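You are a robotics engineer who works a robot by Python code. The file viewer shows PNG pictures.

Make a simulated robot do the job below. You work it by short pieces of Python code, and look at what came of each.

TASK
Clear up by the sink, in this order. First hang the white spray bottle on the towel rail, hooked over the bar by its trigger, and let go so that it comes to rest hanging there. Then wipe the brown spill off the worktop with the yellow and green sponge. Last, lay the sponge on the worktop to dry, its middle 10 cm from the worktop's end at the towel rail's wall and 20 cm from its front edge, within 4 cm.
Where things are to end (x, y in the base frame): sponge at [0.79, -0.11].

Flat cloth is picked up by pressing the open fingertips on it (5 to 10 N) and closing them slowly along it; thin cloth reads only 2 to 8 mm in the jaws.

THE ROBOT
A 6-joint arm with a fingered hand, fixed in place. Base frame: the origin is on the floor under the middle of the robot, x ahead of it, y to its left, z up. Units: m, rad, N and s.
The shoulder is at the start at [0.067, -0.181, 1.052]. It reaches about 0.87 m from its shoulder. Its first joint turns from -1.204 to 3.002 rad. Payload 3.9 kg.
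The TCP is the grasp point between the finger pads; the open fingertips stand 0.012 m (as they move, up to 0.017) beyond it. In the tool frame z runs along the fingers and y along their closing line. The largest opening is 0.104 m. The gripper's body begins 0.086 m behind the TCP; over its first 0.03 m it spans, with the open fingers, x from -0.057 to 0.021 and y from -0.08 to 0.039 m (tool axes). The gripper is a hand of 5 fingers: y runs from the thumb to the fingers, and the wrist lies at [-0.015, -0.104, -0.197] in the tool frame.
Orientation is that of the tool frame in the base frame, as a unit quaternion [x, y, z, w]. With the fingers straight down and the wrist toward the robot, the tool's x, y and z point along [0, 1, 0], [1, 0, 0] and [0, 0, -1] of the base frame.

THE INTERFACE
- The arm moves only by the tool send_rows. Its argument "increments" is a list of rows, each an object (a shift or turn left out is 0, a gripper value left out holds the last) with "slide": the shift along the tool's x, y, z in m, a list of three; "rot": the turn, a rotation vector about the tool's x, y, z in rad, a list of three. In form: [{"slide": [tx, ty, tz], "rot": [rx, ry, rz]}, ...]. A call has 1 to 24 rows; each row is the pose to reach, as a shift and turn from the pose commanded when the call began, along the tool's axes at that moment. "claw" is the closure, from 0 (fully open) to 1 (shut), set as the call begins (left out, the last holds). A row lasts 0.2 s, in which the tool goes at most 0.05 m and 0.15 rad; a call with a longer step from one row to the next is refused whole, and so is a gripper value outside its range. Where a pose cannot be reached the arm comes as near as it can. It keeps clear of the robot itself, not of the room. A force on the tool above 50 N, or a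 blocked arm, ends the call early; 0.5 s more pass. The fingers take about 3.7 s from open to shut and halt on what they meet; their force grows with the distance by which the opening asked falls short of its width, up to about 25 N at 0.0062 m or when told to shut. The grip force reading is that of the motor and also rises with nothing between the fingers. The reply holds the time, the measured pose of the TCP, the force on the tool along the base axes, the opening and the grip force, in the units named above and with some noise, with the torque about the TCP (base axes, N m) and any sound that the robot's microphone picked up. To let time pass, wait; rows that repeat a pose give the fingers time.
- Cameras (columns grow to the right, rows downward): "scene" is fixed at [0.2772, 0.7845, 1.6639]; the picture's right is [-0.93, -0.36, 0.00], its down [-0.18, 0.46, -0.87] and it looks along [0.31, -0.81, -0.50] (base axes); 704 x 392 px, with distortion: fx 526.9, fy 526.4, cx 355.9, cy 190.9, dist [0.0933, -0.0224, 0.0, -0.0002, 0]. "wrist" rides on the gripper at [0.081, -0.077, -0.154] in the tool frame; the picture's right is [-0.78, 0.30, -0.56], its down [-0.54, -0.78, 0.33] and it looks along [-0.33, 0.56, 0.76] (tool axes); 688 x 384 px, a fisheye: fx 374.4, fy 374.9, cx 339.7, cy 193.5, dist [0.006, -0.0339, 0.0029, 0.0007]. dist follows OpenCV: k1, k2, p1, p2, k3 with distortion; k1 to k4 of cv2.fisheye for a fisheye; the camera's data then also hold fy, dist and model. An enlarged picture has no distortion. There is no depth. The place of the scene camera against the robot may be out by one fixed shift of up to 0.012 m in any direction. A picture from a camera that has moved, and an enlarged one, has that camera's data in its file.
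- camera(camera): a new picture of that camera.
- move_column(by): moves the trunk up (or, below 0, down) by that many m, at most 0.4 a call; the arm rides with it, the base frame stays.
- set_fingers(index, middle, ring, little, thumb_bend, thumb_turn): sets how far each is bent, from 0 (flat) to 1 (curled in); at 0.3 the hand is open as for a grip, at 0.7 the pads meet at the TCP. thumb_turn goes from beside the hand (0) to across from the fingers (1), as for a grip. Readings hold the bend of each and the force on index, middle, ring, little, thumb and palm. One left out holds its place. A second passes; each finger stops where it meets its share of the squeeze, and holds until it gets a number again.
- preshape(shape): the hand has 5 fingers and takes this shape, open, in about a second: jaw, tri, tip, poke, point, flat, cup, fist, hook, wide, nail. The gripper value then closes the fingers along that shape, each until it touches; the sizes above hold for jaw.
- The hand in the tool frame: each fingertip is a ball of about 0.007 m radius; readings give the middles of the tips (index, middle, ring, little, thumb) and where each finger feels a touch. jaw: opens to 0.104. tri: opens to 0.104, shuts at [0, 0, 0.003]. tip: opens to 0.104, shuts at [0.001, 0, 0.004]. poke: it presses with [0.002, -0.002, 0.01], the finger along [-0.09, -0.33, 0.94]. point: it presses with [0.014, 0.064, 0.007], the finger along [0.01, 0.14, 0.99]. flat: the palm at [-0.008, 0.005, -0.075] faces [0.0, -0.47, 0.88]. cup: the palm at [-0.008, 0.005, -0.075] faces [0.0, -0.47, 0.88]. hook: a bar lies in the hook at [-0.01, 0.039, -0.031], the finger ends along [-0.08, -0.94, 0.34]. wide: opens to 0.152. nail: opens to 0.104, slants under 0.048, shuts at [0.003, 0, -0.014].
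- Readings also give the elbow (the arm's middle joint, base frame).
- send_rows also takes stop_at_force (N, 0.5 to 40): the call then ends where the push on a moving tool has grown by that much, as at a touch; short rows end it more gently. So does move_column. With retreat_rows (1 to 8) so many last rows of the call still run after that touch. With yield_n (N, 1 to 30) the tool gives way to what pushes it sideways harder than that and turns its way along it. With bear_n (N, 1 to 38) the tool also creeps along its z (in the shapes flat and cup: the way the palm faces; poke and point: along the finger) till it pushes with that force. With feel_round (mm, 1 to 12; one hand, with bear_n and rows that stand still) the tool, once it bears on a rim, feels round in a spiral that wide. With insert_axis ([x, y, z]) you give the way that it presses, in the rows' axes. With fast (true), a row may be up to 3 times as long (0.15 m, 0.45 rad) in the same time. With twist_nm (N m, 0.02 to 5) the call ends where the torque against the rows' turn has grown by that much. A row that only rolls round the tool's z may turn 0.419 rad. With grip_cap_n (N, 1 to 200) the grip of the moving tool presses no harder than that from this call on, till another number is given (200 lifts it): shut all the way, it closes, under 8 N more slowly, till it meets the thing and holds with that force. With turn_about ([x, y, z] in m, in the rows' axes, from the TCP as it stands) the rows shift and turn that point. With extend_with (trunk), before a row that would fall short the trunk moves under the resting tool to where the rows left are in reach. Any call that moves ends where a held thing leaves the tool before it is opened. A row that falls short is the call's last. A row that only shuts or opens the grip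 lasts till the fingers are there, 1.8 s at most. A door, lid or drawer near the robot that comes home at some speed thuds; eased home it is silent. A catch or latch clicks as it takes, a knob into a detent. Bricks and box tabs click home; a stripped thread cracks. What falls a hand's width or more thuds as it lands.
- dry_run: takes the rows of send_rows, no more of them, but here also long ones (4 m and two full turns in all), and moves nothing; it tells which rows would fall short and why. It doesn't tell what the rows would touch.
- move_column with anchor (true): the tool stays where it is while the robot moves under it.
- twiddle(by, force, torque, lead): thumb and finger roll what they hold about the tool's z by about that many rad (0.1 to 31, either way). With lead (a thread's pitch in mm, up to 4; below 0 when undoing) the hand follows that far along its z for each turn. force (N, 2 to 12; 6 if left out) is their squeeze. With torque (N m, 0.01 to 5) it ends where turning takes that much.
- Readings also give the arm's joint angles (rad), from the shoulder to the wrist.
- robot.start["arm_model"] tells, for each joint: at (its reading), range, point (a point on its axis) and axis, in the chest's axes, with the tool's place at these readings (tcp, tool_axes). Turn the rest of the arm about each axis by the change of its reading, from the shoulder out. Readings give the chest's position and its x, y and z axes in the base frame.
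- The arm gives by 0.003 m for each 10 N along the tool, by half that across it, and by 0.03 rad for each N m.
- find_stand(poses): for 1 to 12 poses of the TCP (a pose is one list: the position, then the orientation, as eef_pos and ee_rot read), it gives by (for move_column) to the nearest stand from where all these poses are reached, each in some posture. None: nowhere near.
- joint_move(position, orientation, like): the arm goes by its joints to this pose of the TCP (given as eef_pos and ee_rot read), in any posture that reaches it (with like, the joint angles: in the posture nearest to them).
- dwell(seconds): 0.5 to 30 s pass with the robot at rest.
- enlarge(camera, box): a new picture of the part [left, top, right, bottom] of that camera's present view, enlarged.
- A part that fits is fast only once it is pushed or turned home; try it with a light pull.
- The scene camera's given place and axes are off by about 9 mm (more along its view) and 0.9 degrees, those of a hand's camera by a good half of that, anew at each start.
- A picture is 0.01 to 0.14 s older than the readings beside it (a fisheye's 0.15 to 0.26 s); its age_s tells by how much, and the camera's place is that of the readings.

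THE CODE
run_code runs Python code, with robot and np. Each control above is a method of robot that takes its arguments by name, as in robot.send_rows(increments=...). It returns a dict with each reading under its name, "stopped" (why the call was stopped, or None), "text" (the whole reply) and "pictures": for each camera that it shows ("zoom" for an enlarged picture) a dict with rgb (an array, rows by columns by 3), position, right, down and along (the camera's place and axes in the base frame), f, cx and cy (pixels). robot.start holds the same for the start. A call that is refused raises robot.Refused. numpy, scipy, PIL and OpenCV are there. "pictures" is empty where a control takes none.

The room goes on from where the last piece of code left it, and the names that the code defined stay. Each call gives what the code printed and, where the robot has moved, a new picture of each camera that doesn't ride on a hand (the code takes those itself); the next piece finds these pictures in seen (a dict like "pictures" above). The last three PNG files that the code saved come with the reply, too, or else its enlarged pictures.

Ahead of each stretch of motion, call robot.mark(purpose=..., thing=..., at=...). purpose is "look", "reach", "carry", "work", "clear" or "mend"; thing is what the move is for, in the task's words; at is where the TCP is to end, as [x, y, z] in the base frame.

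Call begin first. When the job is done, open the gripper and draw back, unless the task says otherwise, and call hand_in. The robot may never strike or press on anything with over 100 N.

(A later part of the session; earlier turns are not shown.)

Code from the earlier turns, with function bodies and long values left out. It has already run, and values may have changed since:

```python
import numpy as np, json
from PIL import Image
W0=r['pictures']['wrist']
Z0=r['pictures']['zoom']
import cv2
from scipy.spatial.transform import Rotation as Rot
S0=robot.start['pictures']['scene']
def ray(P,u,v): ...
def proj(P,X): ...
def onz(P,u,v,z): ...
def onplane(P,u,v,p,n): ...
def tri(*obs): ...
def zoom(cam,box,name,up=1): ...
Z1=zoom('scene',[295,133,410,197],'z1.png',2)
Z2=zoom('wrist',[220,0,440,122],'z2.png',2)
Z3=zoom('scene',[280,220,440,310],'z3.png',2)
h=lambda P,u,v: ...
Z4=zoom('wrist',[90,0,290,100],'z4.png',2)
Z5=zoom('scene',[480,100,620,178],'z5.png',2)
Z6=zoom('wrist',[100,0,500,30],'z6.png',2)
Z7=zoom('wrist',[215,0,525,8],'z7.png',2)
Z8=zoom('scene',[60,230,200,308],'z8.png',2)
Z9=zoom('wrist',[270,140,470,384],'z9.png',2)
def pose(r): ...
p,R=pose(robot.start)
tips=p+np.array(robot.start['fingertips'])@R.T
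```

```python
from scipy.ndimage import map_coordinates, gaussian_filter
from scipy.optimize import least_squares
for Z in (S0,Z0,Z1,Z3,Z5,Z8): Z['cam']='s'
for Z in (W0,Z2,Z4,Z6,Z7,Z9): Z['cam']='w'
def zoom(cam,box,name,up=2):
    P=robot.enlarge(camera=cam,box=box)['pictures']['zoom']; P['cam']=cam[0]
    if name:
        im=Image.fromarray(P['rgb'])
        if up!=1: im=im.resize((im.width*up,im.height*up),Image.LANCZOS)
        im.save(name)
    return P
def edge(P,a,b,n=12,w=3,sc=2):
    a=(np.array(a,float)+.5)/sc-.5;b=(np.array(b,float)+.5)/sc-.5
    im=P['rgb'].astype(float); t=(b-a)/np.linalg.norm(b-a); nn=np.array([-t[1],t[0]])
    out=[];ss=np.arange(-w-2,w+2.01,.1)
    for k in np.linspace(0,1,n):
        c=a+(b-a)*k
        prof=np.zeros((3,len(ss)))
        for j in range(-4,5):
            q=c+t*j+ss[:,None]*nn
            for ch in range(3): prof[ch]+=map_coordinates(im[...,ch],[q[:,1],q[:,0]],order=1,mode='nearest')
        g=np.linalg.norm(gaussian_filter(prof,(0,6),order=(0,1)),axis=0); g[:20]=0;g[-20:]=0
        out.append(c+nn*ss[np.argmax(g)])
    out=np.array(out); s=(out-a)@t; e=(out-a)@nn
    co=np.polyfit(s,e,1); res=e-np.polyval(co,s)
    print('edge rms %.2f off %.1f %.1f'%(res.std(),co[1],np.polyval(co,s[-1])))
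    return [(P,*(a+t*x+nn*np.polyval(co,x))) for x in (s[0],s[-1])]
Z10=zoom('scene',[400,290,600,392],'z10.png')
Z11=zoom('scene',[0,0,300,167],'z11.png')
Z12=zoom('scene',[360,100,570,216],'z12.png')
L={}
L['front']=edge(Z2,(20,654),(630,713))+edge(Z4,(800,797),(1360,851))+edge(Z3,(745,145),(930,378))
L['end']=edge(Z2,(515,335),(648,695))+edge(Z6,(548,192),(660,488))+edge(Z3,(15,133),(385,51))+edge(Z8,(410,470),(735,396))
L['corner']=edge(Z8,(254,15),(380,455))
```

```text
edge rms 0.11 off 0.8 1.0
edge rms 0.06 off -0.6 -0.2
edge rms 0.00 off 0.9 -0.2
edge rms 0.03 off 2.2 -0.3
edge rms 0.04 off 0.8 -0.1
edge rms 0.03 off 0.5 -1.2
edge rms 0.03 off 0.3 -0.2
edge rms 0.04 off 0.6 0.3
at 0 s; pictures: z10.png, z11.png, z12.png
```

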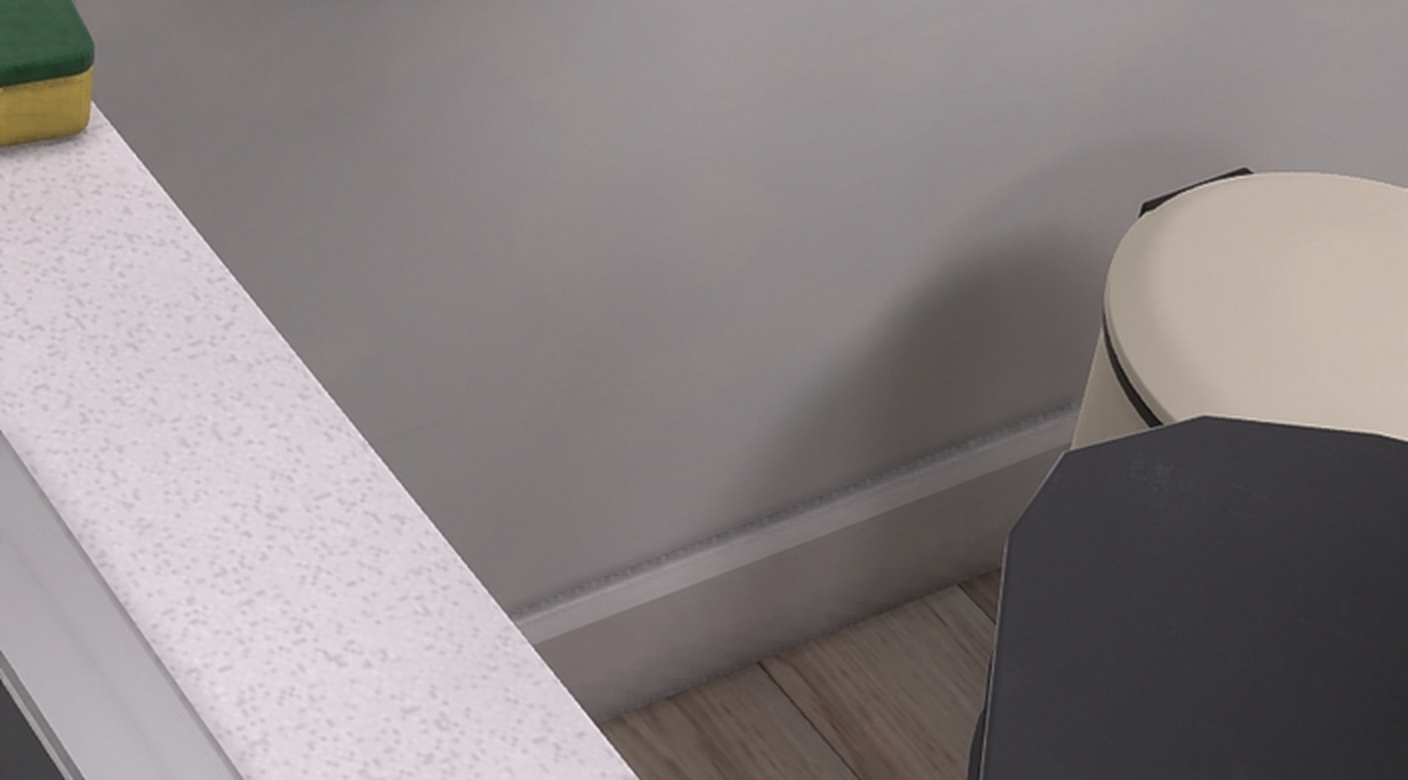

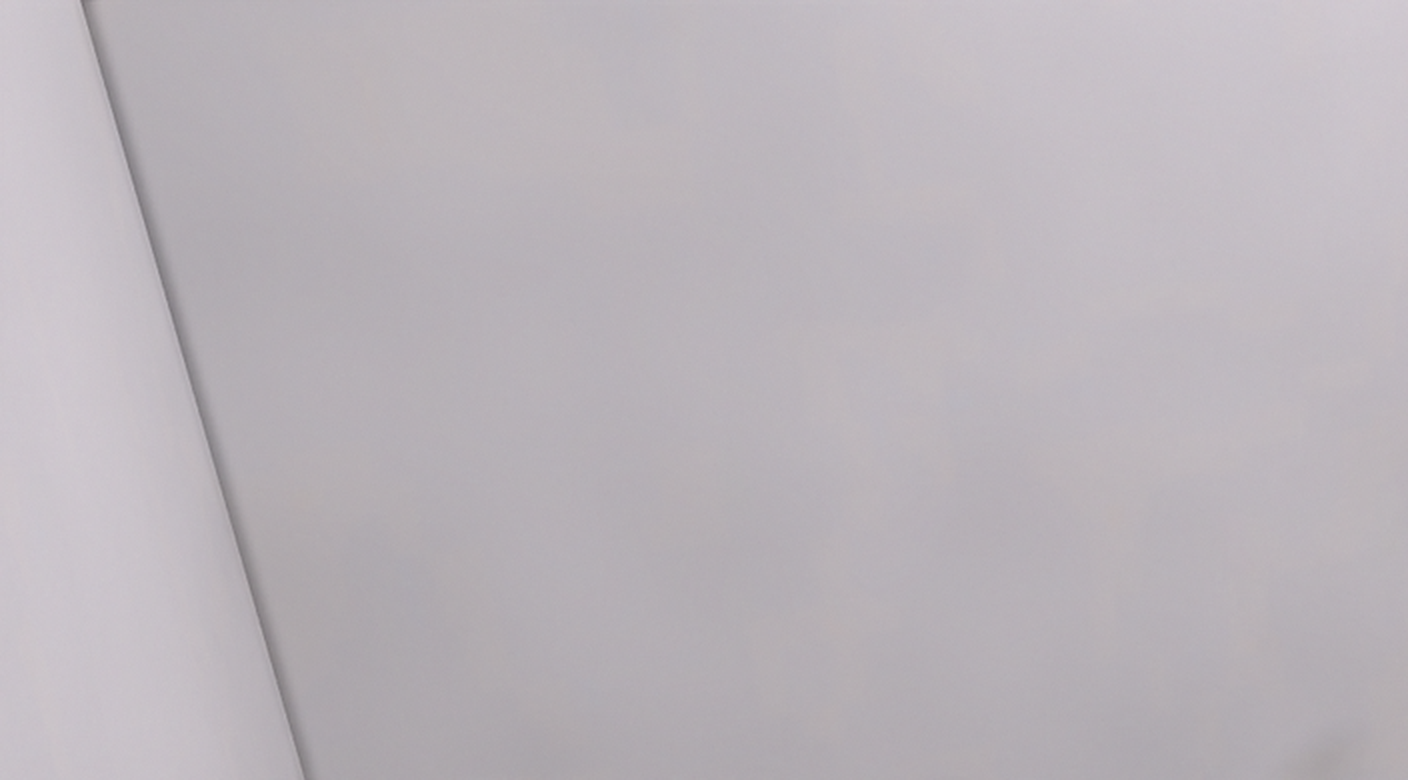

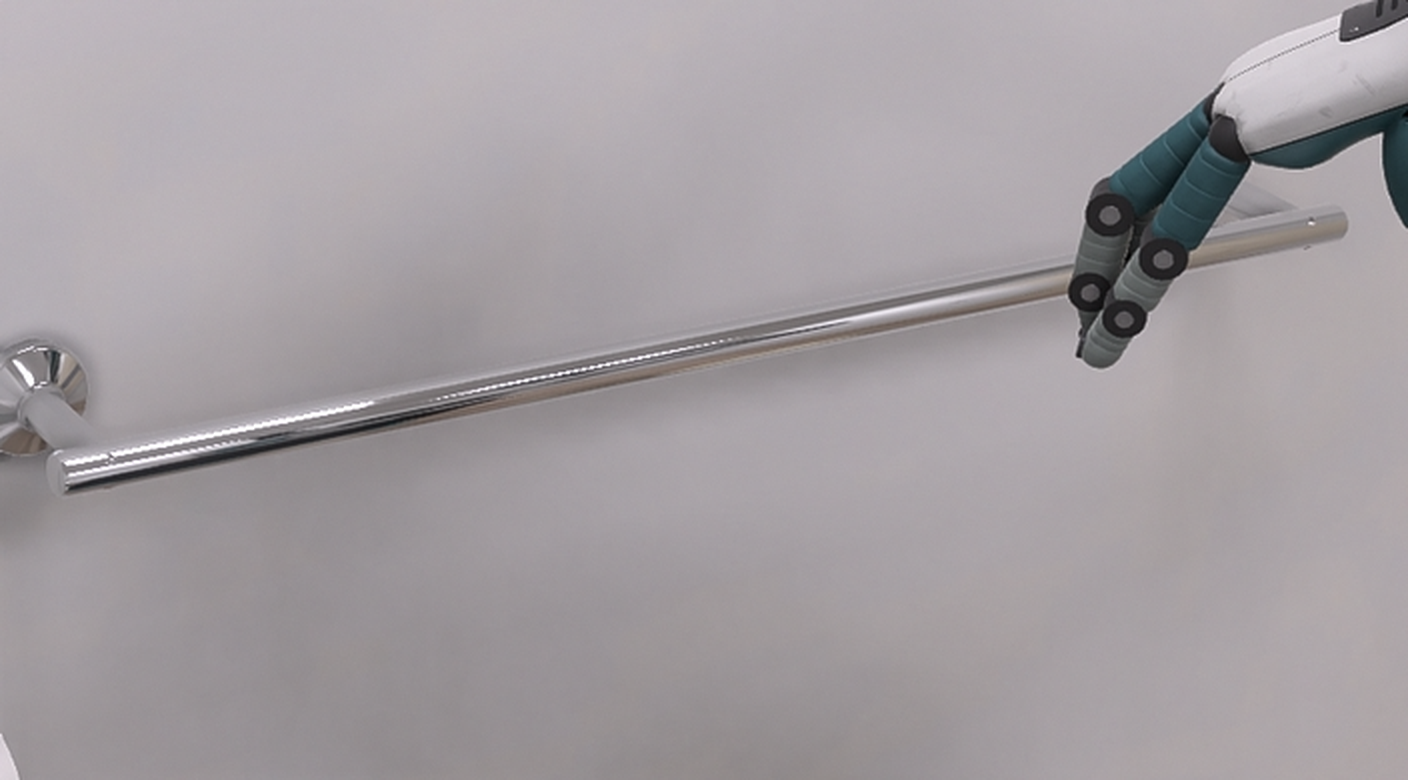

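```python
L['front']+=edge(Z10,(110,122),(620,758))
L['corner']+=edge(Z11,(86,20),(298,760))+edge(Z6,(610,20),(570,165))
L['rail']=edge(Z1,(1030,472),(1390,400))+edge(Z5,(20,515),(395,441))+edge(Z5,(610,398),(740,372))+edge(Z2,(905,455),(1215,1200))+edge(Z2,(1070,660),(1290,1175))+edge(Z1,(990,398),(1390,320))+edge(Z5,(20,450),(400,376))
L['cabv']=edge(Z6,(700,928),(470,1245))
L['cabh']=edge(Z6,(20,975),(640,987))
L['front_low']=edge(Z4,(20,803),(1330,904))
LD={'front':(1,'a_front','z_top'),'end':(0,'b_end','z_top'),'corner':(2,'a_wall','b_wall'),'rail':(0,'b_rail','z_rail'),'cabv':(2,'a_cab','b_cab'),'cabh':(1,'a_cab','z_cab'),'front_low':(1,'a_front','z_low')}
PT={'rail_end':[h(Z1,888,455)],'bump':[h(Z1,983,428),h(Z2,928,398)],'spill_tip':[h(Z3,426,406),h(Z2,10,250),h(Z4,970,460)],
'seam_b':[h(Z1,690,261),h(Z7,492,75)],'seam_f':[h(Z1,445,133),h(Z7,639,107)],'trig':[h(Z1,481,464),h(Z7,522,362)]}
PT.pop('rail_end')
KN=[(h(Z5,459,517),tips[0],.002),(h(Z5,1012,585),tips[4],.002),(h(Z9,633,235),tips[0],.0015),(h(Z9,731,316),tips[1],.0015),(h(Z9,850,372),tips[2],.0015),(h(Z9,320,1325),tips[4],.002)]
par0=dict(th=.52,a_front=.45,z_top=.89,b_end=-.6,a_wall=1.05,b_wall=-.68,b_rail=-.61,z_rail=1.06,a_cab=.48,b_cab=-.56,z_cab=.72,z_low=.86,r_rail=.008)
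for c in 'sw':
    for i in range(6): par0[c+str(i)]=0.
def cor(P,par):
    c=P['cam'];M=np.array([P['right'],P['down'],P['along']],float).T
    U,_,Vt=np.linalg.svd(M);M=U@Vt
    M2=M@Rot.from_rotvec([par[c+str(i)] for i in (3,4,5)]).as_matrix()
    Q=dict(P);Q['position']=np.array(P['position'])+M@np.array([par[c+str(i)] for i in (0,1,2)])
    g=P.get('grp')
    if g and g+'0' in par:
        Q['position']=Q['position']+np.array([par[g+str(i)] for i in (0,1,2)]); M2=Rot.from_rotvec([par[g+str(i)] for i in (3,4,5)]).as_matrix()@M2
    Q['right'],Q['down'],Q['along']=M2.T
    return Q
def RM(th): return np.array([[np.cos(th),np.sin(th),0],[-np.sin(th),np.cos(th),0],[0,0,1]])
EXTRA=[lambda p:[(p['spill_tip2']-p['z_top'])/.001,(p['a_cab']-p['a_front']-.025)/.02,(p['seam_b2']-p['seam_f2'])/.001]]
GRP=[]
def BA(par0,verbose=True):
    par0=dict(par0)
    for k,o in PT.items():
        if k+'0' not in par0:
            X,_=tri(*[(cor(P,par0),u,v) for P,u,v in o])
            for i in range(3): par0[k+str(i)]=X[i]
    for g in GRP:
        for i in range(6): par0.setdefault(g+str(i),0.)
    keys=list(par0)
    def res(x,rep=False):
        p=dict(zip(keys,x));out={};M=RM(p['th']);cache={}
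        def ry(P,u,v):
            if id(P) not in cache: cache[id(P)]=cor(P,p)
            return ray(cache[id(P)],u,v)
        for k,obs in L.items():
            ax,n1,n2=LD[k];idx=[i for i in range(3) if i!=ax];c=np.array([p[n1],p[n2]]);rr=[]
            for ob in obs:
                o,d=ry(*ob);o=(M@o)[idx];d=(M@d)[idx];nd=np.linalg.norm(d);d=d/nd
                e=d[0]*(c-o)[1]-d[1]*(c-o)[0];dist=np.linalg.norm(c-o)/nd
                if k=='rail': e=abs(e)-p['r_rail']
                rr.append(e/dist/(.0007 if k in('front','end','rail') else .0015))
            out[k]=rr
        for k,obs in PT.items():
            X=np.array([p[k+str(i)] for i in range(3)]);rr=[]
            for ob in obs:
                o,d=ry(*ob);v=X-o;rr+=list(np.cross(d,v)/np.linalg.norm(v)/.0012)
            out[k]=rr
        rr=[]
        for ob,X,s in KN:
            o,d=ry(*ob);rr+=list(np.cross(d,X-o)/s)
        out['known']=rr
        out['prior']=[p['s'+str(i)]/s for i,s in enumerate([.009,.009,.013,.012,.012,.012])]+[p['w'+str(i)]/s for i,s in enumerate([.004,.004,.006,.007,.007,.007])]
        out['grp']=[p[g+str(i)]/s for g in GRP for i,s in enumerate([.0007]*3+[.002]*3)]
        out['extra']=[v for f in EXTRA for v in f(p)]
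        if rep: return out
        return np.concatenate([np.array(v,float) for v in out.values()])
    sol=least_squares(res,np.array([par0[k] for k in keys]),x_scale=.01,loss='soft_l1',f_scale=2)
    sd=np.sqrt(np.diag(np.linalg.pinv(sol.jac.T@sol.jac)))
    if verbose:
        for k,v in res(sol.x,True).items(): print(k,np.round(v,1))
        print('; '.join('%s %.4f±%.4f'%t for t in zip(keys,sol.x,sd)))
    return dict(zip(keys,sol.x))
par=BA(par0)
print(RM(par['th']).T@[par['a_front']+.2,par['b_end']+.1,0])
```

```text
edge rms 0.04 off 0.3 -0.8
edge rms 0.03 off 0.3 -0.3
edge rms 1.60 off 4.6 -2.6
edge rms 0.86 off -0.8 -2.0
edge rms 0.49 off -2.5 -1.8
edge rms 0.04 off -2.6 -2.7
edge rms 0.84 off -1.9 -0.5
edge rms 0.13 off -2.8 -2.3
edge rms 0.00 off 3.0 3.0
edge rms 0.14 off 1.1 1.0
edge rms 0.70 off 1.9 0.9
edge rms 0.56 off -1.7 0.2
edge rms 0.06 off 0.5 -0.2
front [ 0.1 -0.1  0.1  0.1 -0.3 -0.2 -0.1  0.2]
end [ 0.1  0.1 -0.3 -0.4  0.3  0.2  0.1  0.1]
corner [ 0.   0.  -0.   0.  -2.8  3. ]
rail [ 0.3  0.3  0.2  0.3  0.2  0.2 -0.5 -0.8  0.9  0.9 -0.5 -0.5 -0.5 -0.5]
cabv [-0.  0.]
cabh [-0.9  1.1]
front_low [-0.1  0.1]
bump [ 0.1  0.  -0.  -0.  -0.  -0. ]
spill_tip [-0.3 -0.6  0.5  0.2  0.5  0.5 -0.3  0.1 -0.4]
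seam_b [-0.4  0.1 -0.5  0.2 -0.8  0.1]
seam_f [ 0.7  0.1  0.4 -0.1  0.7 -0.2]
trig [-1.1 -0.6  0.2  0.   0.5  0.2]
known [ 0.1 -0.1  0.3  0.2  0.1 -0.3  0.4  0.1  0.2  0.2 -0.2  0.2 -0.3 -0.4
  0.  -0.2  0.3 -0.2]
prior [-0.4 -0.7 -0.3  0.5  0.2 -0.6 -1.2 -0.9  0.1  2.  -0.   0.1]
grp []
extra [ 0.3 -0.  -1.8]
th 0.7842±0.0055; a_front 0.2768±0.0038; z_top 0.9110±0.0035; b_end -0.7379±0.0042; a_wall 0.8918±0.0090; b_wall -0.7568±0.0061; b_rail -73.1759±300.0747; z_rail 116.6605±478.2141; a_cab 0.3018±0.0204; b_cab -0.6994±0.0211; z_cab 0.7618±0.0312; z_low 0.8830±0.0039; r_rail 136.3167±564.0744; s0 -0.0034±0.0068; s1 -0.0064±0.0045; s2 -0.0043±0.0106; s3 0.0059±0.0038; s4 0.0030±0.0051; s5 -0.0068±0.0033; w0 -0.0049±0.0011; w1 -0.0038±0.0012; w2 0.0005±0.0028; w3 0.0139±0.0038; w4 -0.0001±0.0035; w5 0.0006±0.0043; bump0 0.6493±0.0042; bump1 -0.3211±0.0025; bump2 1.0804±0.0025; spill_tip0 0.6919±0.0046; spill_tip1 -0.1160±0.0035; spill_tip2 0.9113±0.0037; seam_b0 0.6586±0.0042; seam_b1 -0.1831±0.0029; seam_b2 1.1776±0.0021; seam_f0 0.7196±0.0048; seam_f1 -0.2104±0.0031; seam_f2 1.1795±0.0021; trig0 0.7158±0.0047; trig1 -0.2170±0.0030; trig2 1.1112±0.0024
[ 0.7881 -0.1149  0.    ]
at 0 s; pictures: none, as the robot has not moved
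```

```python
L['corner']=L['corner'][:4]
from PIL import ImageDraw
def crops(items,name,r=30,k=6,cols=4):
    ims=[]
    for P,u,v in items:
        ui,vi=int(round(u)),int(round(v))
        im=Image.fromarray(P['rgb']).crop((ui-r,vi-r,ui+r,vi+r)).resize((2*r*k,2*r*k),Image.BICUBIC)
        d=ImageDraw.Draw(im);x=(u-ui+r+.5)*k;y=(v-vi+r+.5)*k
        d.ellipse((x-2,y-2,x+2,y+2),fill='red');ims.append(im)
    W=2*r*k;rows=(len(ims)+cols-1)//cols
    o=Image.new('RGB',(W*cols,W*rows))
    for i,im in enumerate(ims): o.paste(im,((i%cols)*W,(i//cols)*W))
    o.save(name)
crops(L['rail'],'c.png')
```

```text
at 0 s; pictures: c.png
```

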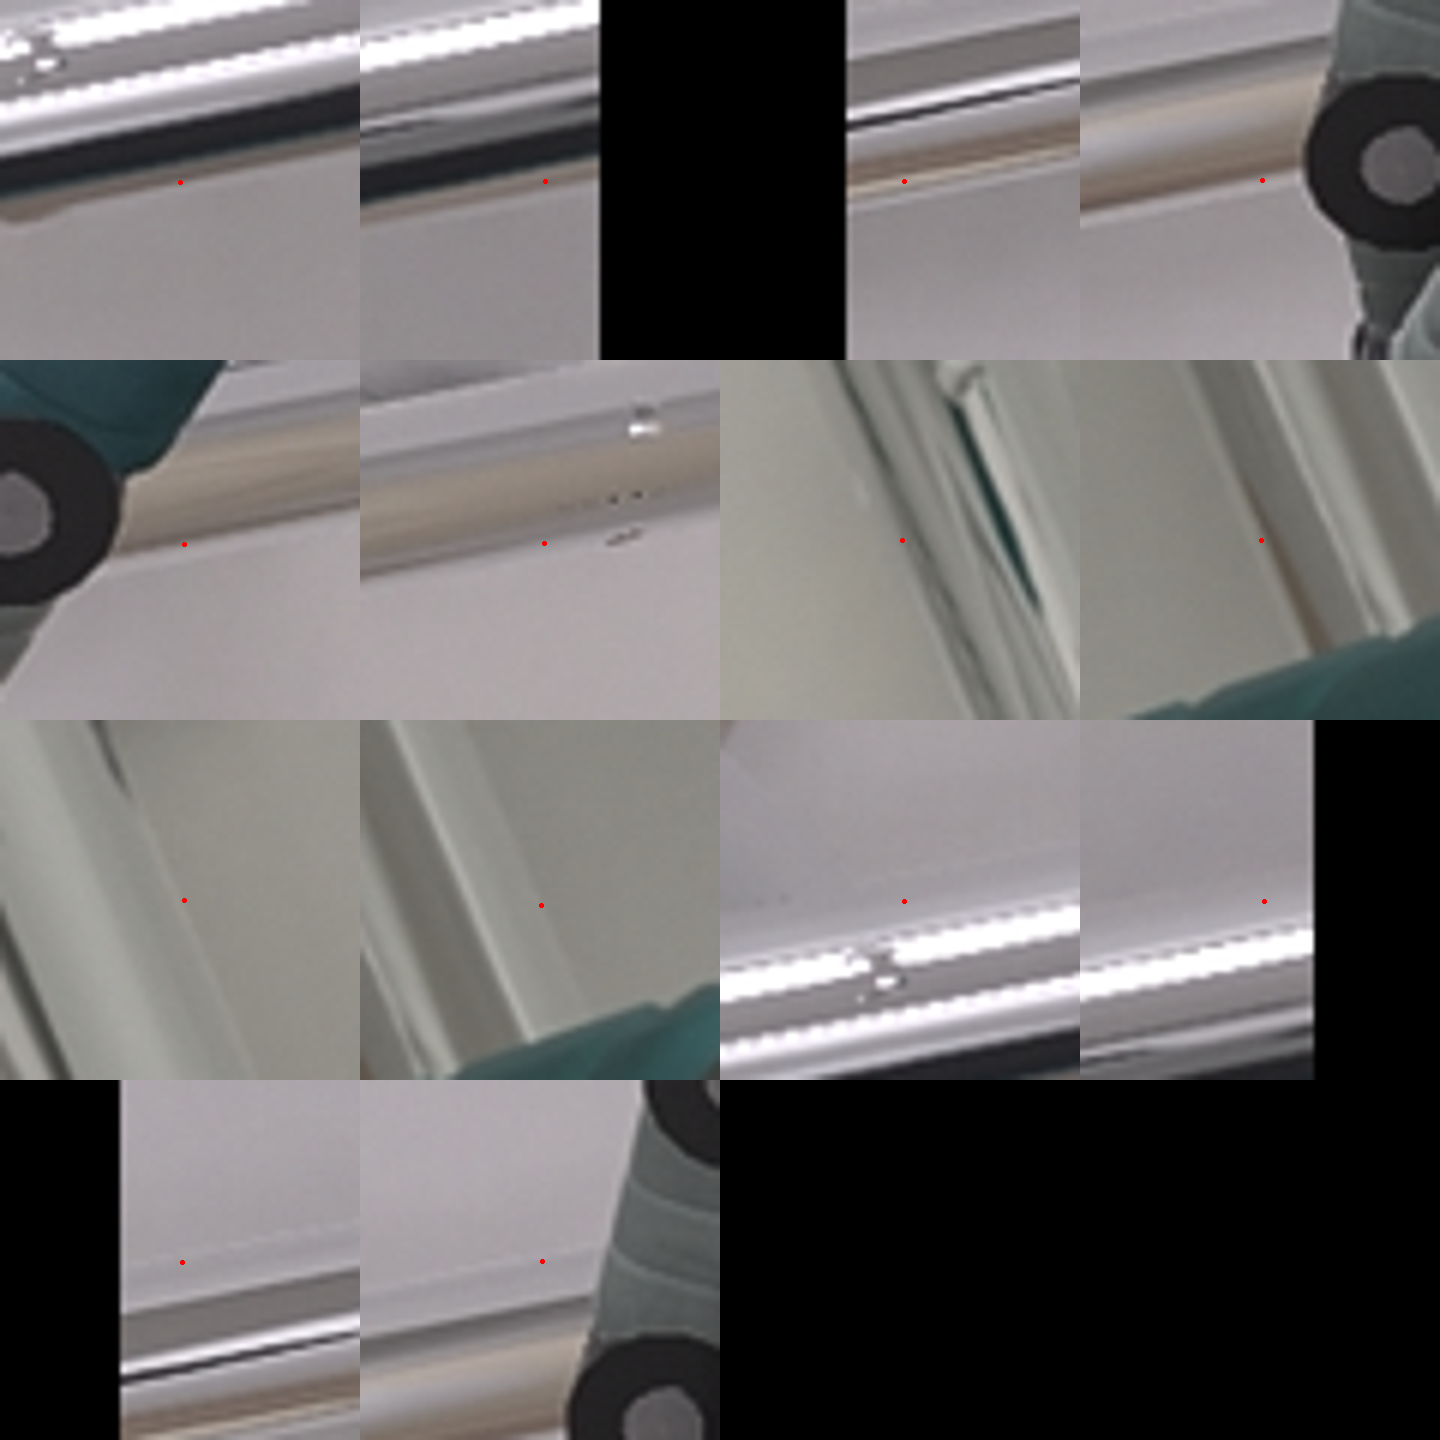

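```python
adj=[(0,0),(0,2.5),(0,3.5),(0,2.5),(0,2.5),(0,1.5),(-1,0),(-1.5,0),(0,0),(0,0),(0,-3),(0,-3),(0,-2),(0,-1)]
L['rail']=[(P,u+a,v+b) for (P,u,v),(a,b) in zip(L['rail'],adj)]
del L['rail'][10:12]
par.update(b_rail=-.69,z_rail=1.075,r_rail=.008)
par=BA(par)
G=lambda k:np.array([par[k+str(i)] for i in range(3)])
C=lambda P:cor(P,par)
n=G('seam_f')-G('seam_b');n[2]=0;n/=np.linalg.norm(n);print(n,np.degrees(np.arctan2(n[1],n[0])))
m=np.array([-n[1],n[0],0]);EZ=np.array([0,0,1.])
def unwarp(P,o,e1,e2,r1,r2,res=.0002,grid=.01):
    s=np.arange(r1[0],r1[1],res);t=np.arange(r2[1],r2[0],-res)
    X=o+s[None,:,None]*e1+t[:,None,None]*e2
    uv=proj(C(P),X.reshape(-1,3)).reshape(len(t),len(s),2).astype(np.float32)
    im=Image.fromarray(cv2.remap(P['rgb'],uv[...,0],uv[...,1],cv2.INTER_CUBIC));d=ImageDraw.Draw(im,'RGBA')
    for g in np.arange(np.ceil(r1[0]/grid),r1[1]/grid):
        x=(g*grid-r1[0])/res;d.line((x,0,x,im.height),fill=(255,0,0,70));d.text((x+2,2),'%d'%round(g*grid*1000),fill='blue')
    for g in np.arange(np.ceil(r2[0]/grid),r2[1]/grid):
        y=(r2[1]-g*grid)/res;d.line((0,y,im.width,y),fill=(255,0,0,70));d.text((2,y+2),'%d'%round(g*grid*1000),fill='blue')
    return im
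def side(*ims,name='u.png'):
    o=Image.new('RGB',(sum(i.width for i in ims),max(i.height for i in ims)));x=0
    for i in ims:o.paste(i,(x,0));x+=i.width
    o.save(name)
T=lambda *obs:tri(*[(C(P),u,v) for P,u,v in obs])
print('neck axis',T(h(Z1,597,600),h(Z7,410,378)))
print('collar',T(h(Z1,596,503),h(Z7,441,312)))
```

```text
front [ 0.1 -0.   0.   0.1 -0.3 -0.2 -0.1  0.2]
end [ 0.2  0.6 -1.  -0.6  0.4  0.4  0.   0.1]
corner [ 0.1  0.1 -0.1 -0. ]
rail [-0.4  0.2  0.4  0.5  0.  -0.5 -1.5  1.1  0.  -0.1  0.3 -0.1]
cabv [-0.2  0.4]
cabh [-1.   1.2]
front_low [-0.1  0.2]
bump [ 0.  0. -0. -0. -0. -0.]
spill_tip [-0.3 -0.5  0.4  0.2  0.5  0.5 -0.3  0.  -0.4]
seam_b [-0.4  0.1 -0.5  0.2 -0.8  0.1]
seam_f [ 0.7  0.1  0.4 -0.1  0.7 -0.2]
trig [-1.1 -0.6  0.2  0.   0.5  0.2]
known [ 0.  -0.2  0.4  0.1  0.1 -0.3  0.4  0.2  0.2  0.2 -0.1  0.2 -0.2 -0.3
  0.  -0.2  0.2 -0.1]
prior [-0.4 -0.6 -0.3  0.5  0.3 -0.6 -1.2 -1.1  0.   1.7  0.1 -0.1]
grp []
extra [ 0.2 -0.  -1.8]
th 0.7839±0.0055; a_front 0.2763±0.0037; z_top 0.9106±0.0035; b_end -0.7377±0.0042; a_wall 0.8946±0.0084; b_wall -0.7834±0.0010; b_rail -0.6940±0.0097; z_rail 1.0731±0.0064; a_cab 0.3013±0.0203; b_cab -0.7000±0.0212; z_cab 0.7608±0.0313; z_low 0.8826±0.0039; r_rail 0.0087±0.0003; s0 -0.0032±0.0068; s1 -0.0058±0.0041; s2 -0.0033±0.0105; s3 0.0062±0.0034; s4 0.0032±0.0050; s5 -0.0071±0.0033; w0 -0.0050±0.0011; w1 -0.0043±0.0012; w2 0.0003±0.0027; w3 0.0120±0.0037; w4 0.0005±0.0036; w5 -0.0004±0.0042; bump0 0.6489±0.0042; bump1 -0.3213±0.0025; bump2 1.0801±0.0025; spill_tip0 0.6914±0.0045; spill_tip1 -0.1166±0.0034; spill_tip2 0.9108±0.0036; seam_b0 0.6582±0.0042; seam_b1 -0.1833±0.0029; seam_b2 1.1772±0.0021; seam_f0 0.7191±0.0047; seam_f1 -0.2105±0.0030; seam_f2 1.1790±0.0021; trig0 0.7154±0.0047; trig1 -0.2173±0.0030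; trig2 1.1108±0.0024
[ 0.9127 -0.4087  0.    ] -24.122184990656113
neck axis (array([ 0.6821, -0.195 ,  1.0975]), [0.0003, 0.0003])
collar (array([ 0.6819, -0.1944,  1.118 ]), [0.0, 0.0])
at 0 s; pictures: none, as the robot has not moved
```

```python
o=np.array([.682,-.1946,par['z_top']])
side(unwarp(Z1,o+m*.007,n,EZ,(-.05,.07),(.16,.28)),unwarp(Z7,o-m*.007,n,EZ,(-.05,.07),(.16,.28)),name='u1.png')
side(unwarp(Z1,o+m*.015,n,EZ,(-.05,.07),(.16,.28)),unwarp(Z7,o-m*.015,n,EZ,(-.05,.07),(.16,.28)),name='u2.png')
def frontal(P):
    d=o-C(P)['position'];d[2]=0;d/=np.linalg.norm(d);print('view angle from n',np.degrees(np.arctan2(d@m,d@n)));return np.array([d[1],-d[0],0])
side(unwarp(Z0,o,frontal(Z0),EZ,(-.07,.07),(-.04,.28),res=.0004),unwarp(Z7,o,frontal(Z7),EZ,(-.07,.07),(-.04,.28),res=.0004),name='u3.png')
```

```text
view angle from n -43.588070450868464
view angle from n 32.88629508228675
at 0 s; pictures: u1.png, u2.png, u3.png
```

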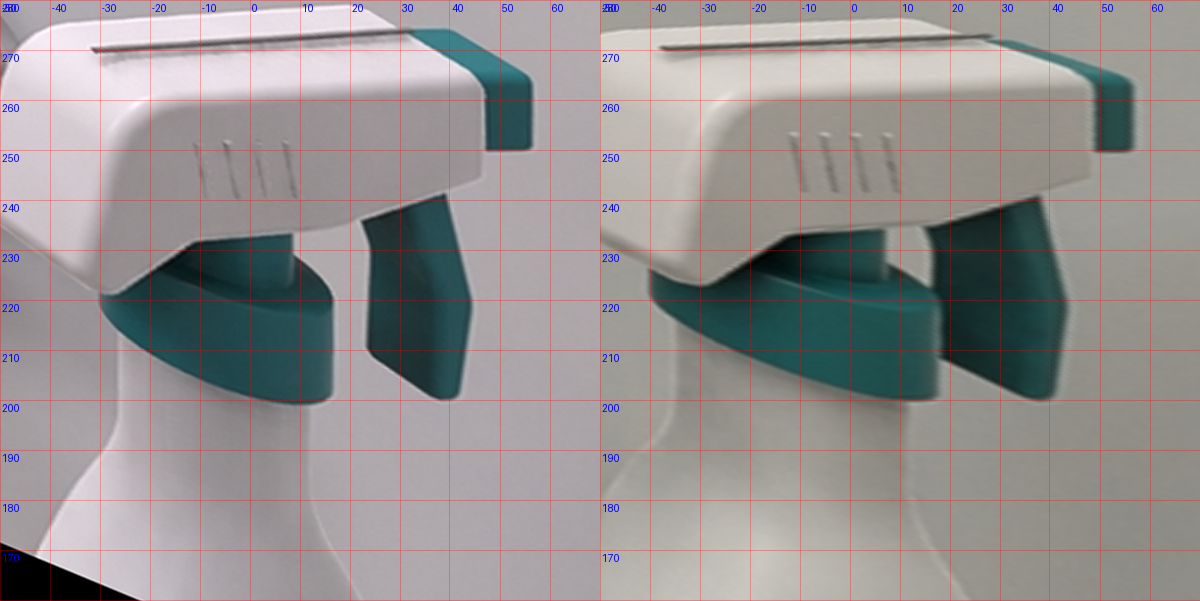

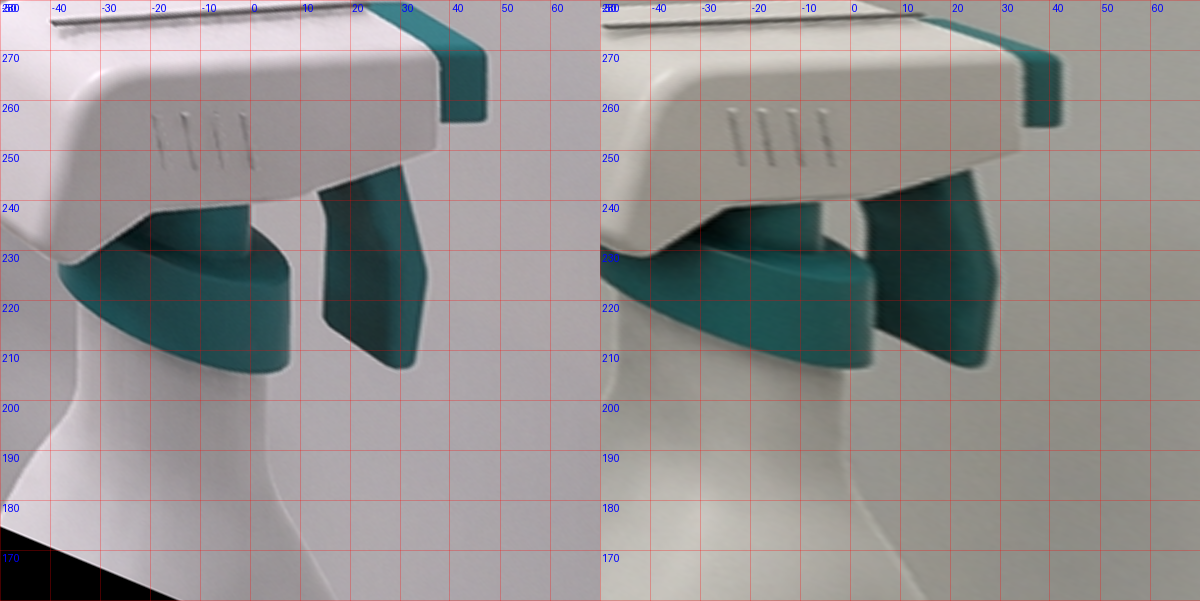

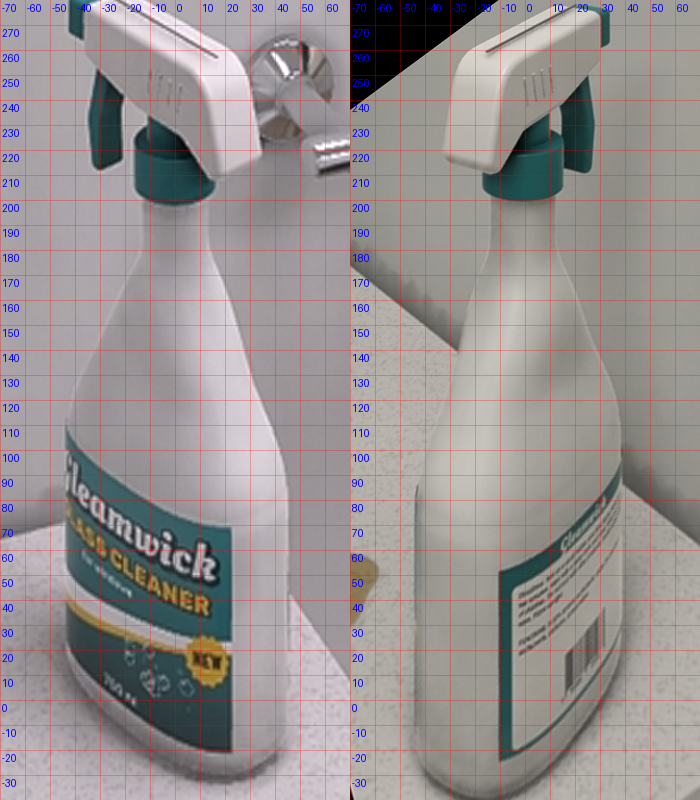

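```python
AM=robot.start['arm_model']
def fk(q,chest):
    cp,cR=chest
    Rc=np.eye(3);tc=np.zeros(3);pts=[]
    for i in range(7):
        pt=np.array(AM['point'][i]);ax=np.array(AM['axis'][i]);pts.append(Rc@pt+tc)
        if np.linalg.norm(ax)>0:
            Ri=Rot.from_rotvec(ax/np.linalg.norm(ax)*(q[i]-AM['at'][i])).as_matrix()
            tc=Rc@(pt-Ri@pt)+tc;Rc=Rc@Ri
    return cp+cR@(Rc@np.array(AM['tcp'])+tc),cR@Rc@np.array(AM['tool_axes']).T,cp+np.array(pts)@cR.T
def chest_of(r): return np.array(r['chest position']),np.array(r['chest axes']).T
def ik(p,R,q0,chest):
    idx=[0,1,3,4,5,6];rg=np.array(AM['range'])[idx]
    def f(x):
        q=np.zeros(7);q[idx]=x;pp,RR,_=fk(q,chest)
        return np.r_[pp-p,.3*Rot.from_matrix(RR@R.T).as_rotvec()]
    s=least_squares(f,np.clip(np.array(q0)[idx],rg[:,0]+1e-3,rg[:,1]-1e-3),bounds=(rg[:,0],rg[:,1]))
    q=np.zeros(7);q[idx]=s.x;return q,np.linalg.norm(s.fun)
def Rdown(yaw,phi=0,psi=0):
    # tool y at heading yaw (deg); phi: z leans toward -x(tool); psi: z leans toward +y(tool)
    a=np.radians(yaw);y=np.array([np.cos(a),np.sin(a),0]);z=-EZ;R=np.stack([np.cross(y,z),y,z],1)
    return R@Rot.from_rotvec([0,-np.radians(phi),0]).as_matrix()@Rot.from_rotvec([-np.radians(psi),0,0]).as_matrix()
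room=lambda a,b,z:RM(par['th']).T@np.array([a,b,z])
toroom=lambda X:np.array(X)@RM(par['th']).T
PQ=lambda p,R:[*map(float,p),*map(float,Rot.from_matrix(R).as_quat())]
# sponge top corners
for a,b in [((818,413),(775,535)),((1050,378),(793,735)),((1168,603),(332,628)),((918,652),(335,405))]:
    X,e=T(h(Z3,*a),h(Z4,*b));print(X,toroom(X),e)
ch=chest_of(robot.start);q0=np.array(robot.start['joint angles'])
poses={'pre':(o+[0,0,.33],Rdown(66,10)),'grasp':(o+[0,0,.256],Rdown(66,10)),'over':(room(.08,-.665,1.15),Rdown(45,10)),'hang':(room(.08,-.665,1.095),Rdown(45,20)),
'sponge':(np.array([.53,-.08,.93]),Rdown(53)),'wipe':(np.array([.72,-.09,.93]),Rdown(45)),'place':(np.array([.79,-.11,.93]),Rdown(45)),'place2':(np.array([.79,-.11,.93]),Rdown(10))}
for dz in (0,.1,.2):
    print(dz)
    for k,(p_,R_) in poses.items():
        c=(ch[0]+[0,0,dz],ch[1]);q,e=ik(p_,R_,q0,c);pts=fk(q,c)[2]
        print(k,q.round(2),round(e,3),'elbow',toroom(pts[3]).round(2),'wrist',toroom(pts[5]).round(2))
for k,v in poses.items(): print(k,robot.find_stand(poses=[PQ(*v)])['text'])
print(robot.find_stand(poses=[PQ(*v) for v in poses.values()])['text'])
```

```text
[ 0.5783 -0.1125  0.9431] [ 0.3301 -0.488   0.9431] [0.0005, 0.0005]
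[ 0.5269 -0.1489  0.9427] [ 0.268  -0.4775  0.9427] [0.0001, 0.0001]
[ 0.4732 -0.0731  0.9421] [ 0.2835 -0.3859  0.9421] [0.0008, 0.0008]
[ 0.5259 -0.0362  0.9408] [ 0.3469 -0.3969  0.9408] [0.0004, 0.0004]
0
pre [-0.12  2.57  0.    1.29  0.35  1.06  1.5 ] 0.15 elbow [-0.12 -0.39  1.3 ] wrist [ 0.08 -0.62  1.35]
grasp [-0.18  2.57  0.    1.38  0.36  0.96  1.44] 0.125 elbow [-0.11 -0.4   1.3 ] wrist [ 0.1  -0.63  1.3 ]
over [ 0.19  2.51  0.    1.49  2.86 -1.   -0.96] 0.037 elbow [-0.19 -0.34  1.32] wrist [-0.04 -0.62  1.33]
hang [ 0.17  2.48  0.    1.64  2.77 -0.8  -1.  ] 0.0 elbow [-0.19 -0.35  1.31] wrist [-0.02 -0.61  1.29]
sponge [-0.17  2.57  0.    2.17  0.54  0.31  1.42] 0.079 elbow [-0.11 -0.4   1.3 ] wrist [ 0.13 -0.49  1.12]
wipe [-0.4   2.57  0.    1.76  0.73  0.49  1.32] 0.178 elbow [-0.08 -0.43  1.26] wrist [ 0.14 -0.61  1.11]
place [-0.5   2.57  0.    1.59  0.77  0.58  1.28] 0.21 elbow [-0.06 -0.45  1.24] wrist [ 0.14 -0.65  1.1 ]
place2 [-0.39  2.57  0.    1.69  0.43  0.21  2.1 ] 0.216 elbow [-0.08 -0.43  1.26] wrist [ 0.15 -0.6   1.12]
0.1
pre [-0.2   2.57  0.    1.41  0.36  0.92  1.42] 0.118 elbow [-0.11 -0.4   1.39] wrist [ 0.11 -0.63  1.38]
grasp [-0.28  2.57  0.    1.49  0.4   0.81  1.32] 0.1 elbow [-0.1  -0.42  1.38] wrist [ 0.13 -0.63  1.32]
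over [ 0.06  2.43  0.    1.57  2.86 -0.87 -1.03] 0.005 elbow [-0.19 -0.38  1.39] wrist [-0.03 -0.64  1.35]
hang [ 0.17  2.21  0.    1.9   2.26 -0.62 -0.69] 0.0 elbow [-0.24 -0.39  1.35] wrist [-0.02 -0.61  1.29]
sponge [-0.38  2.57  0.    2.15  0.81  0.3   1.05] 0.096 elbow [-0.08 -0.43  1.36] wrist [ 0.13 -0.51  1.15]
wipe [-0.56  2.57  0.    1.74  0.89  0.5   1.09] 0.188 elbow [-0.05 -0.46  1.33] wrist [ 0.14 -0.62  1.14]
place [-0.65  2.57  0.    1.57  0.91  0.59  1.09] 0.219 elbow [-0.04 -0.47  1.31] wrist [ 0.13 -0.66  1.13]
place2 [-0.53  2.57  0.    1.67  0.5   0.21  2.01] 0.229 elbow [-0.06 -0.45  1.34] wrist [ 0.15 -0.62  1.17]
0.2
pre [-0.31  2.57  0.    1.52  0.42  0.77  1.29] 0.095 elbow [-0.09 -0.42  1.48] wrist [ 0.13 -0.63  1.4 ]
grasp [-0.41  2.57  0.    1.58  0.51  0.67  1.15] 0.085 elbow [-0.08 -0.44  1.46] wrist [ 0.14 -0.63  1.34]
over [-0.02  2.29  0.    1.73  2.69 -0.66 -0.99] 0.0 elbow [-0.2  -0.41  1.46] wrist [-0.02 -0.65  1.35]
hang [ 0.53  1.26  0.    2.03  1.35 -1.27 -0.43] 0.0 elbow [-0.26 -0.44  1.16] wrist [-0.02 -0.61  1.29]
sponge [ 0.62 -0.25  0.    1.92  0.26 -1.89 -0.74] 0.0 elbow [ 0.09 -0.23  0.97] wrist [ 0.22 -0.46  1.13]
wipe [-0.75  2.57  0.    1.69  1.08  0.56  0.85] 0.209 elbow [-0.03 -0.48  1.38] wrist [ 0.12 -0.63  1.16]
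place [-0.81  2.57  0.    1.53  1.06  0.63  0.9 ] 0.238 elbow [-0.03 -0.48  1.37] wrist [ 0.12 -0.67  1.16]
place2 [-0.72  2.57  0.    1.56  0.81  0.33  1.67] 0.255 elbow [-0.04 -0.47  1.39] wrist [ 0.13 -0.66  1.2 ]
pre by: None
grasp by: None
over by: 0.2
hang by: 0.0
sponge by: 0.1
wipe by: -0.1
place by: None
place2 by: -0.1
by: None
at 0 s; pictures: scene
```

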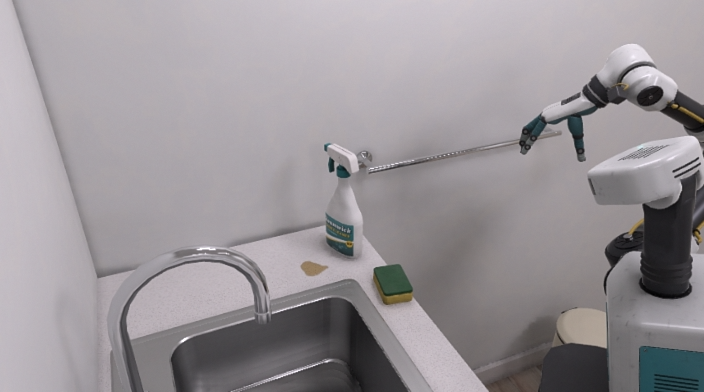

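```python
_ax=[np.array(a)/max(np.linalg.norm(a),1e-9) for a in AM['axis']];_K=[np.array([[0,-a[2],a[1]],[a[2],0,-a[0]],[-a[1],a[0],0]]) for a in _ax]
_pt=np.array(AM['point']);_ta=np.array(AM['tool_axes']).T;_tcp=np.array(AM['tcp']);RG=np.array(AM['range']);IDX=[0,1,3,4,5,6]
def fkj(q,chest):
    cp,cR=chest;Rc=cR.copy();tc=cp.copy();pts=[];axs=[]
    for i in range(7):
        pts.append(Rc@_pt[i]+tc);axs.append(Rc@_ax[i])
        if i!=2:
            t=q[i]-AM['at'][i];Ri=np.eye(3)+np.sin(t)*_K[i]+(1-np.cos(t))*_K[i]@_K[i]
            tc=Rc@(_pt[i]-Ri@_pt[i])+tc;Rc=Rc@Ri
    return Rc@_tcp+tc,Rc@_ta,np.array(pts),np.array(axs)
def fk(q,chest): return fkj(q,chest)[:3]
def rv(R): return cv2.Rodrigues(R)[0].ravel()
def ik(p,R,q0,chest,it=60,lim=True):
    q=np.array(q0,float)
    for _ in range(it):
        pp,RR,pts,axs=fkj(q,chest);e=np.r_[p-pp,.3*rv(R@RR.T)]
        if np.linalg.norm(e)<1e-4:break
        J=np.r_[np.cross(axs[IDX],pp-pts[IDX]).T,.3*axs[IDX].T]
        dq=np.linalg.solve(J.T@J+1e-4*np.eye(6),J.T@e);dq*=min(1,.4/np.abs(dq).max())
        q[IDX]+=dq
        if lim:q=np.clip(q,RG[:,0],RG[:,1])
    return q,np.linalg.norm(e)
rng=np.random.default_rng(0)
def allik(p,R,chest,n=25):
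    S=[]
    for _ in range(n):
        q,e=ik(p,R,rng.uniform(RG[:,0],RG[:,1]),chest,it=40)
        if e<1e-3 and not any(np.abs(q-s).max()<.1 for s in S):S.append(q)
    return S
def show(k,p_,R_,c=None):
    c=c or ch;S=allik(p_,R_,c);w=p_+R_@[-.015,-.104,-.197]
    print(k,'wrist',w.round(2),'dist %.3f'%np.linalg.norm(w-fk(q0,c)[2][1]),robot.find_stand(poses=[PQ(p_,R_)])['text'])
    for q in S: print('    ',q[IDX].round(2),'elbow',fk(q,c)[2][3].round(2))
print(np.linalg.norm(_pt[3]-_pt[1]),np.linalg.norm(_pt[5]-_pt[3]))
for phi in (30,50,70,90):
    show('head %d'%phi,o+[0,0,.253],Rdown(66,phi))
for phi in (60,75,90):
    show('body %d'%phi,o+[0,0,.09],Rdown(66,phi))
    for a in (.15,0,-.15): show('  hang %.2f'%a,room(a,-.665,.94),Rdown(45,phi))
def rows_to(path,base):
    p0,R0=base
    return [{'slide':[float(v) for v in R0.T@(p-p0)],'rot':[float(v) for v in Rot.from_matrix(R0.T@R).as_rotvec()]} for p,R in path]
print(robot.dry_run(increments=rows_to([poses['wipe']],pose(robot.start)))['text'])
```

```text
0.33222286194661554 0.31505328120811565
head 30 wrist [ 0.56 -0.25  1.34] dist 0.578 by: 0.2
     [ 1.79  0.04  1.19  0.47 -2.01 -1.  ] elbow [ 0.4  -0.19  1.08]
     [ 1.81  0.25  0.95 -2.57  1.87  1.93] elbow [ 0.39 -0.26  1.09]
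head 50 wrist [ 0.51 -0.23  1.3 ] dist 0.512 by: 0.0
     [ 1.6   0.26  1.36 -2.58  1.76  1.85] elbow [ 0.39 -0.27  1.02]
     [ 1.59 -0.02  1.55  0.3  -1.91 -1.18] elbow [ 0.4  -0.17  1.02]
head 70 wrist [ 0.48 -0.22  1.25] dist 0.453 by: 0.0
     [ 1.4  -0.09  1.8   0.16 -1.7  -1.41] elbow [ 0.38 -0.15  0.95]
     [ 1.41  0.29  1.65 -2.61  1.55  1.73] elbow [ 0.37 -0.28  0.96]
head 90 wrist [ 0.46 -0.21  1.18] dist 0.414 by: 0.0
     [ 1.2  -0.13  1.96  0.12 -1.39 -1.67] elbow [ 0.36 -0.14  0.89]
     [ 1.2   0.32  1.83 -2.62  1.22  1.57] elbow [ 0.35 -0.29  0.9 ]
body 60 wrist [ 0.49 -0.22  1.11] dist 0.430 by: 0.0
     [ 1.06  0.33  1.74 -2.55  1.42  1.8 ] elbow [ 0.32 -0.29  0.87]
     [ 1.05 -0.07  1.91  0.21 -1.61 -1.37] elbow [ 0.33 -0.16  0.85]
  hang 0.15 wrist [ 0.39 -0.32  1.05] dist 0.350 by: 0.0
     [ 0.62  1.09  2.04 -2.39  1.12  2.43] elbow [ 0.15 -0.48  0.92]
     [ 0.61  0.54  2.26  0.32 -1.44 -0.86] elbow [ 0.2  -0.35  0.8 ]
     [-0.18  1.96  2.2   0.05 -0.69  0.71] elbow [ 0.14 -0.49  1.16]
  hang 0.00 wrist [ 0.28 -0.43  1.05] dist 0.327 by: 0.2
  hang -0.15 wrist [ 0.17 -0.54  1.05] dist 0.369 by: None
body 75 wrist [ 0.47 -0.21  1.07] dist 0.404 by: 0.0
     [ 0.9  -0.12  2.01  0.15 -1.35 -1.57] elbow [ 0.3  -0.14  0.82]
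     [ 0.91  0.35  1.86 -2.59  1.17  1.69] elbow [ 0.29 -0.29  0.83]
  hang 0.15 wrist [ 0.37 -0.31  1.01] dist 0.331 by: 0.0
     [ 0.46  0.45  2.28  0.09 -1.17 -1.02] elbow [ 0.17 -0.33  0.77]
     [ 0.47  1.14  2.17 -2.7   0.96  2.55] elbow [ 0.13 -0.48  0.92]
     [-0.33  1.99  2.19 -0.33 -0.9   0.87] elbow [ 0.16 -0.48  1.15]
  hang 0.00 wrist [ 0.26 -0.41  1.01] dist 0.307 by: 0.2
  hang -0.15 wrist [ 0.16 -0.52  1.01] dist 0.352 by: None
body 90 wrist [ 0.46 -0.21  1.02] dist 0.396 by: 0.0
     [ 0.77  0.34  1.9  -2.61  0.86  1.52] elbow [ 0.25 -0.29  0.8 ]
     [ 0.76 -0.14  2.05  0.17 -1.05 -1.78] elbow [ 0.26 -0.13  0.79]
  hang 0.15 wrist [ 0.36 -0.3   0.96] dist 0.333 by: 0.0
     [-0.52  2.09  2.14 -0.58 -1.18  0.97] elbow [ 0.2  -0.47  1.15]
     [ 0.33  0.38  2.23 -0.12 -0.82 -1.11] elbow [ 0.13 -0.3   0.75]
  hang 0.00 wrist [ 0.26 -0.41  0.96] dist 0.308 by: 0.2
  hang -0.15 wrist [ 0.15 -0.51  0.96] dist 0.353 by: 0.2
would fall short: row 1 (row 1: joint 2 at its end (1 is at the shoulder); short by 0.439 m and 0.576 rad; another posture of the arm reaches the last pose; with extend_with the robot looks for a place from which the rows are in reach)
fingertips at the last pose, as now bent (base frame): [[0.757, -0.043, 0.929], [0.77, -0.055, 0.928], [0.782, -0.067, 0.932], [0.791, -0.079, 0.951], [0.679, -0.13, 0.93]]
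at 0 s; pictures: scene
```

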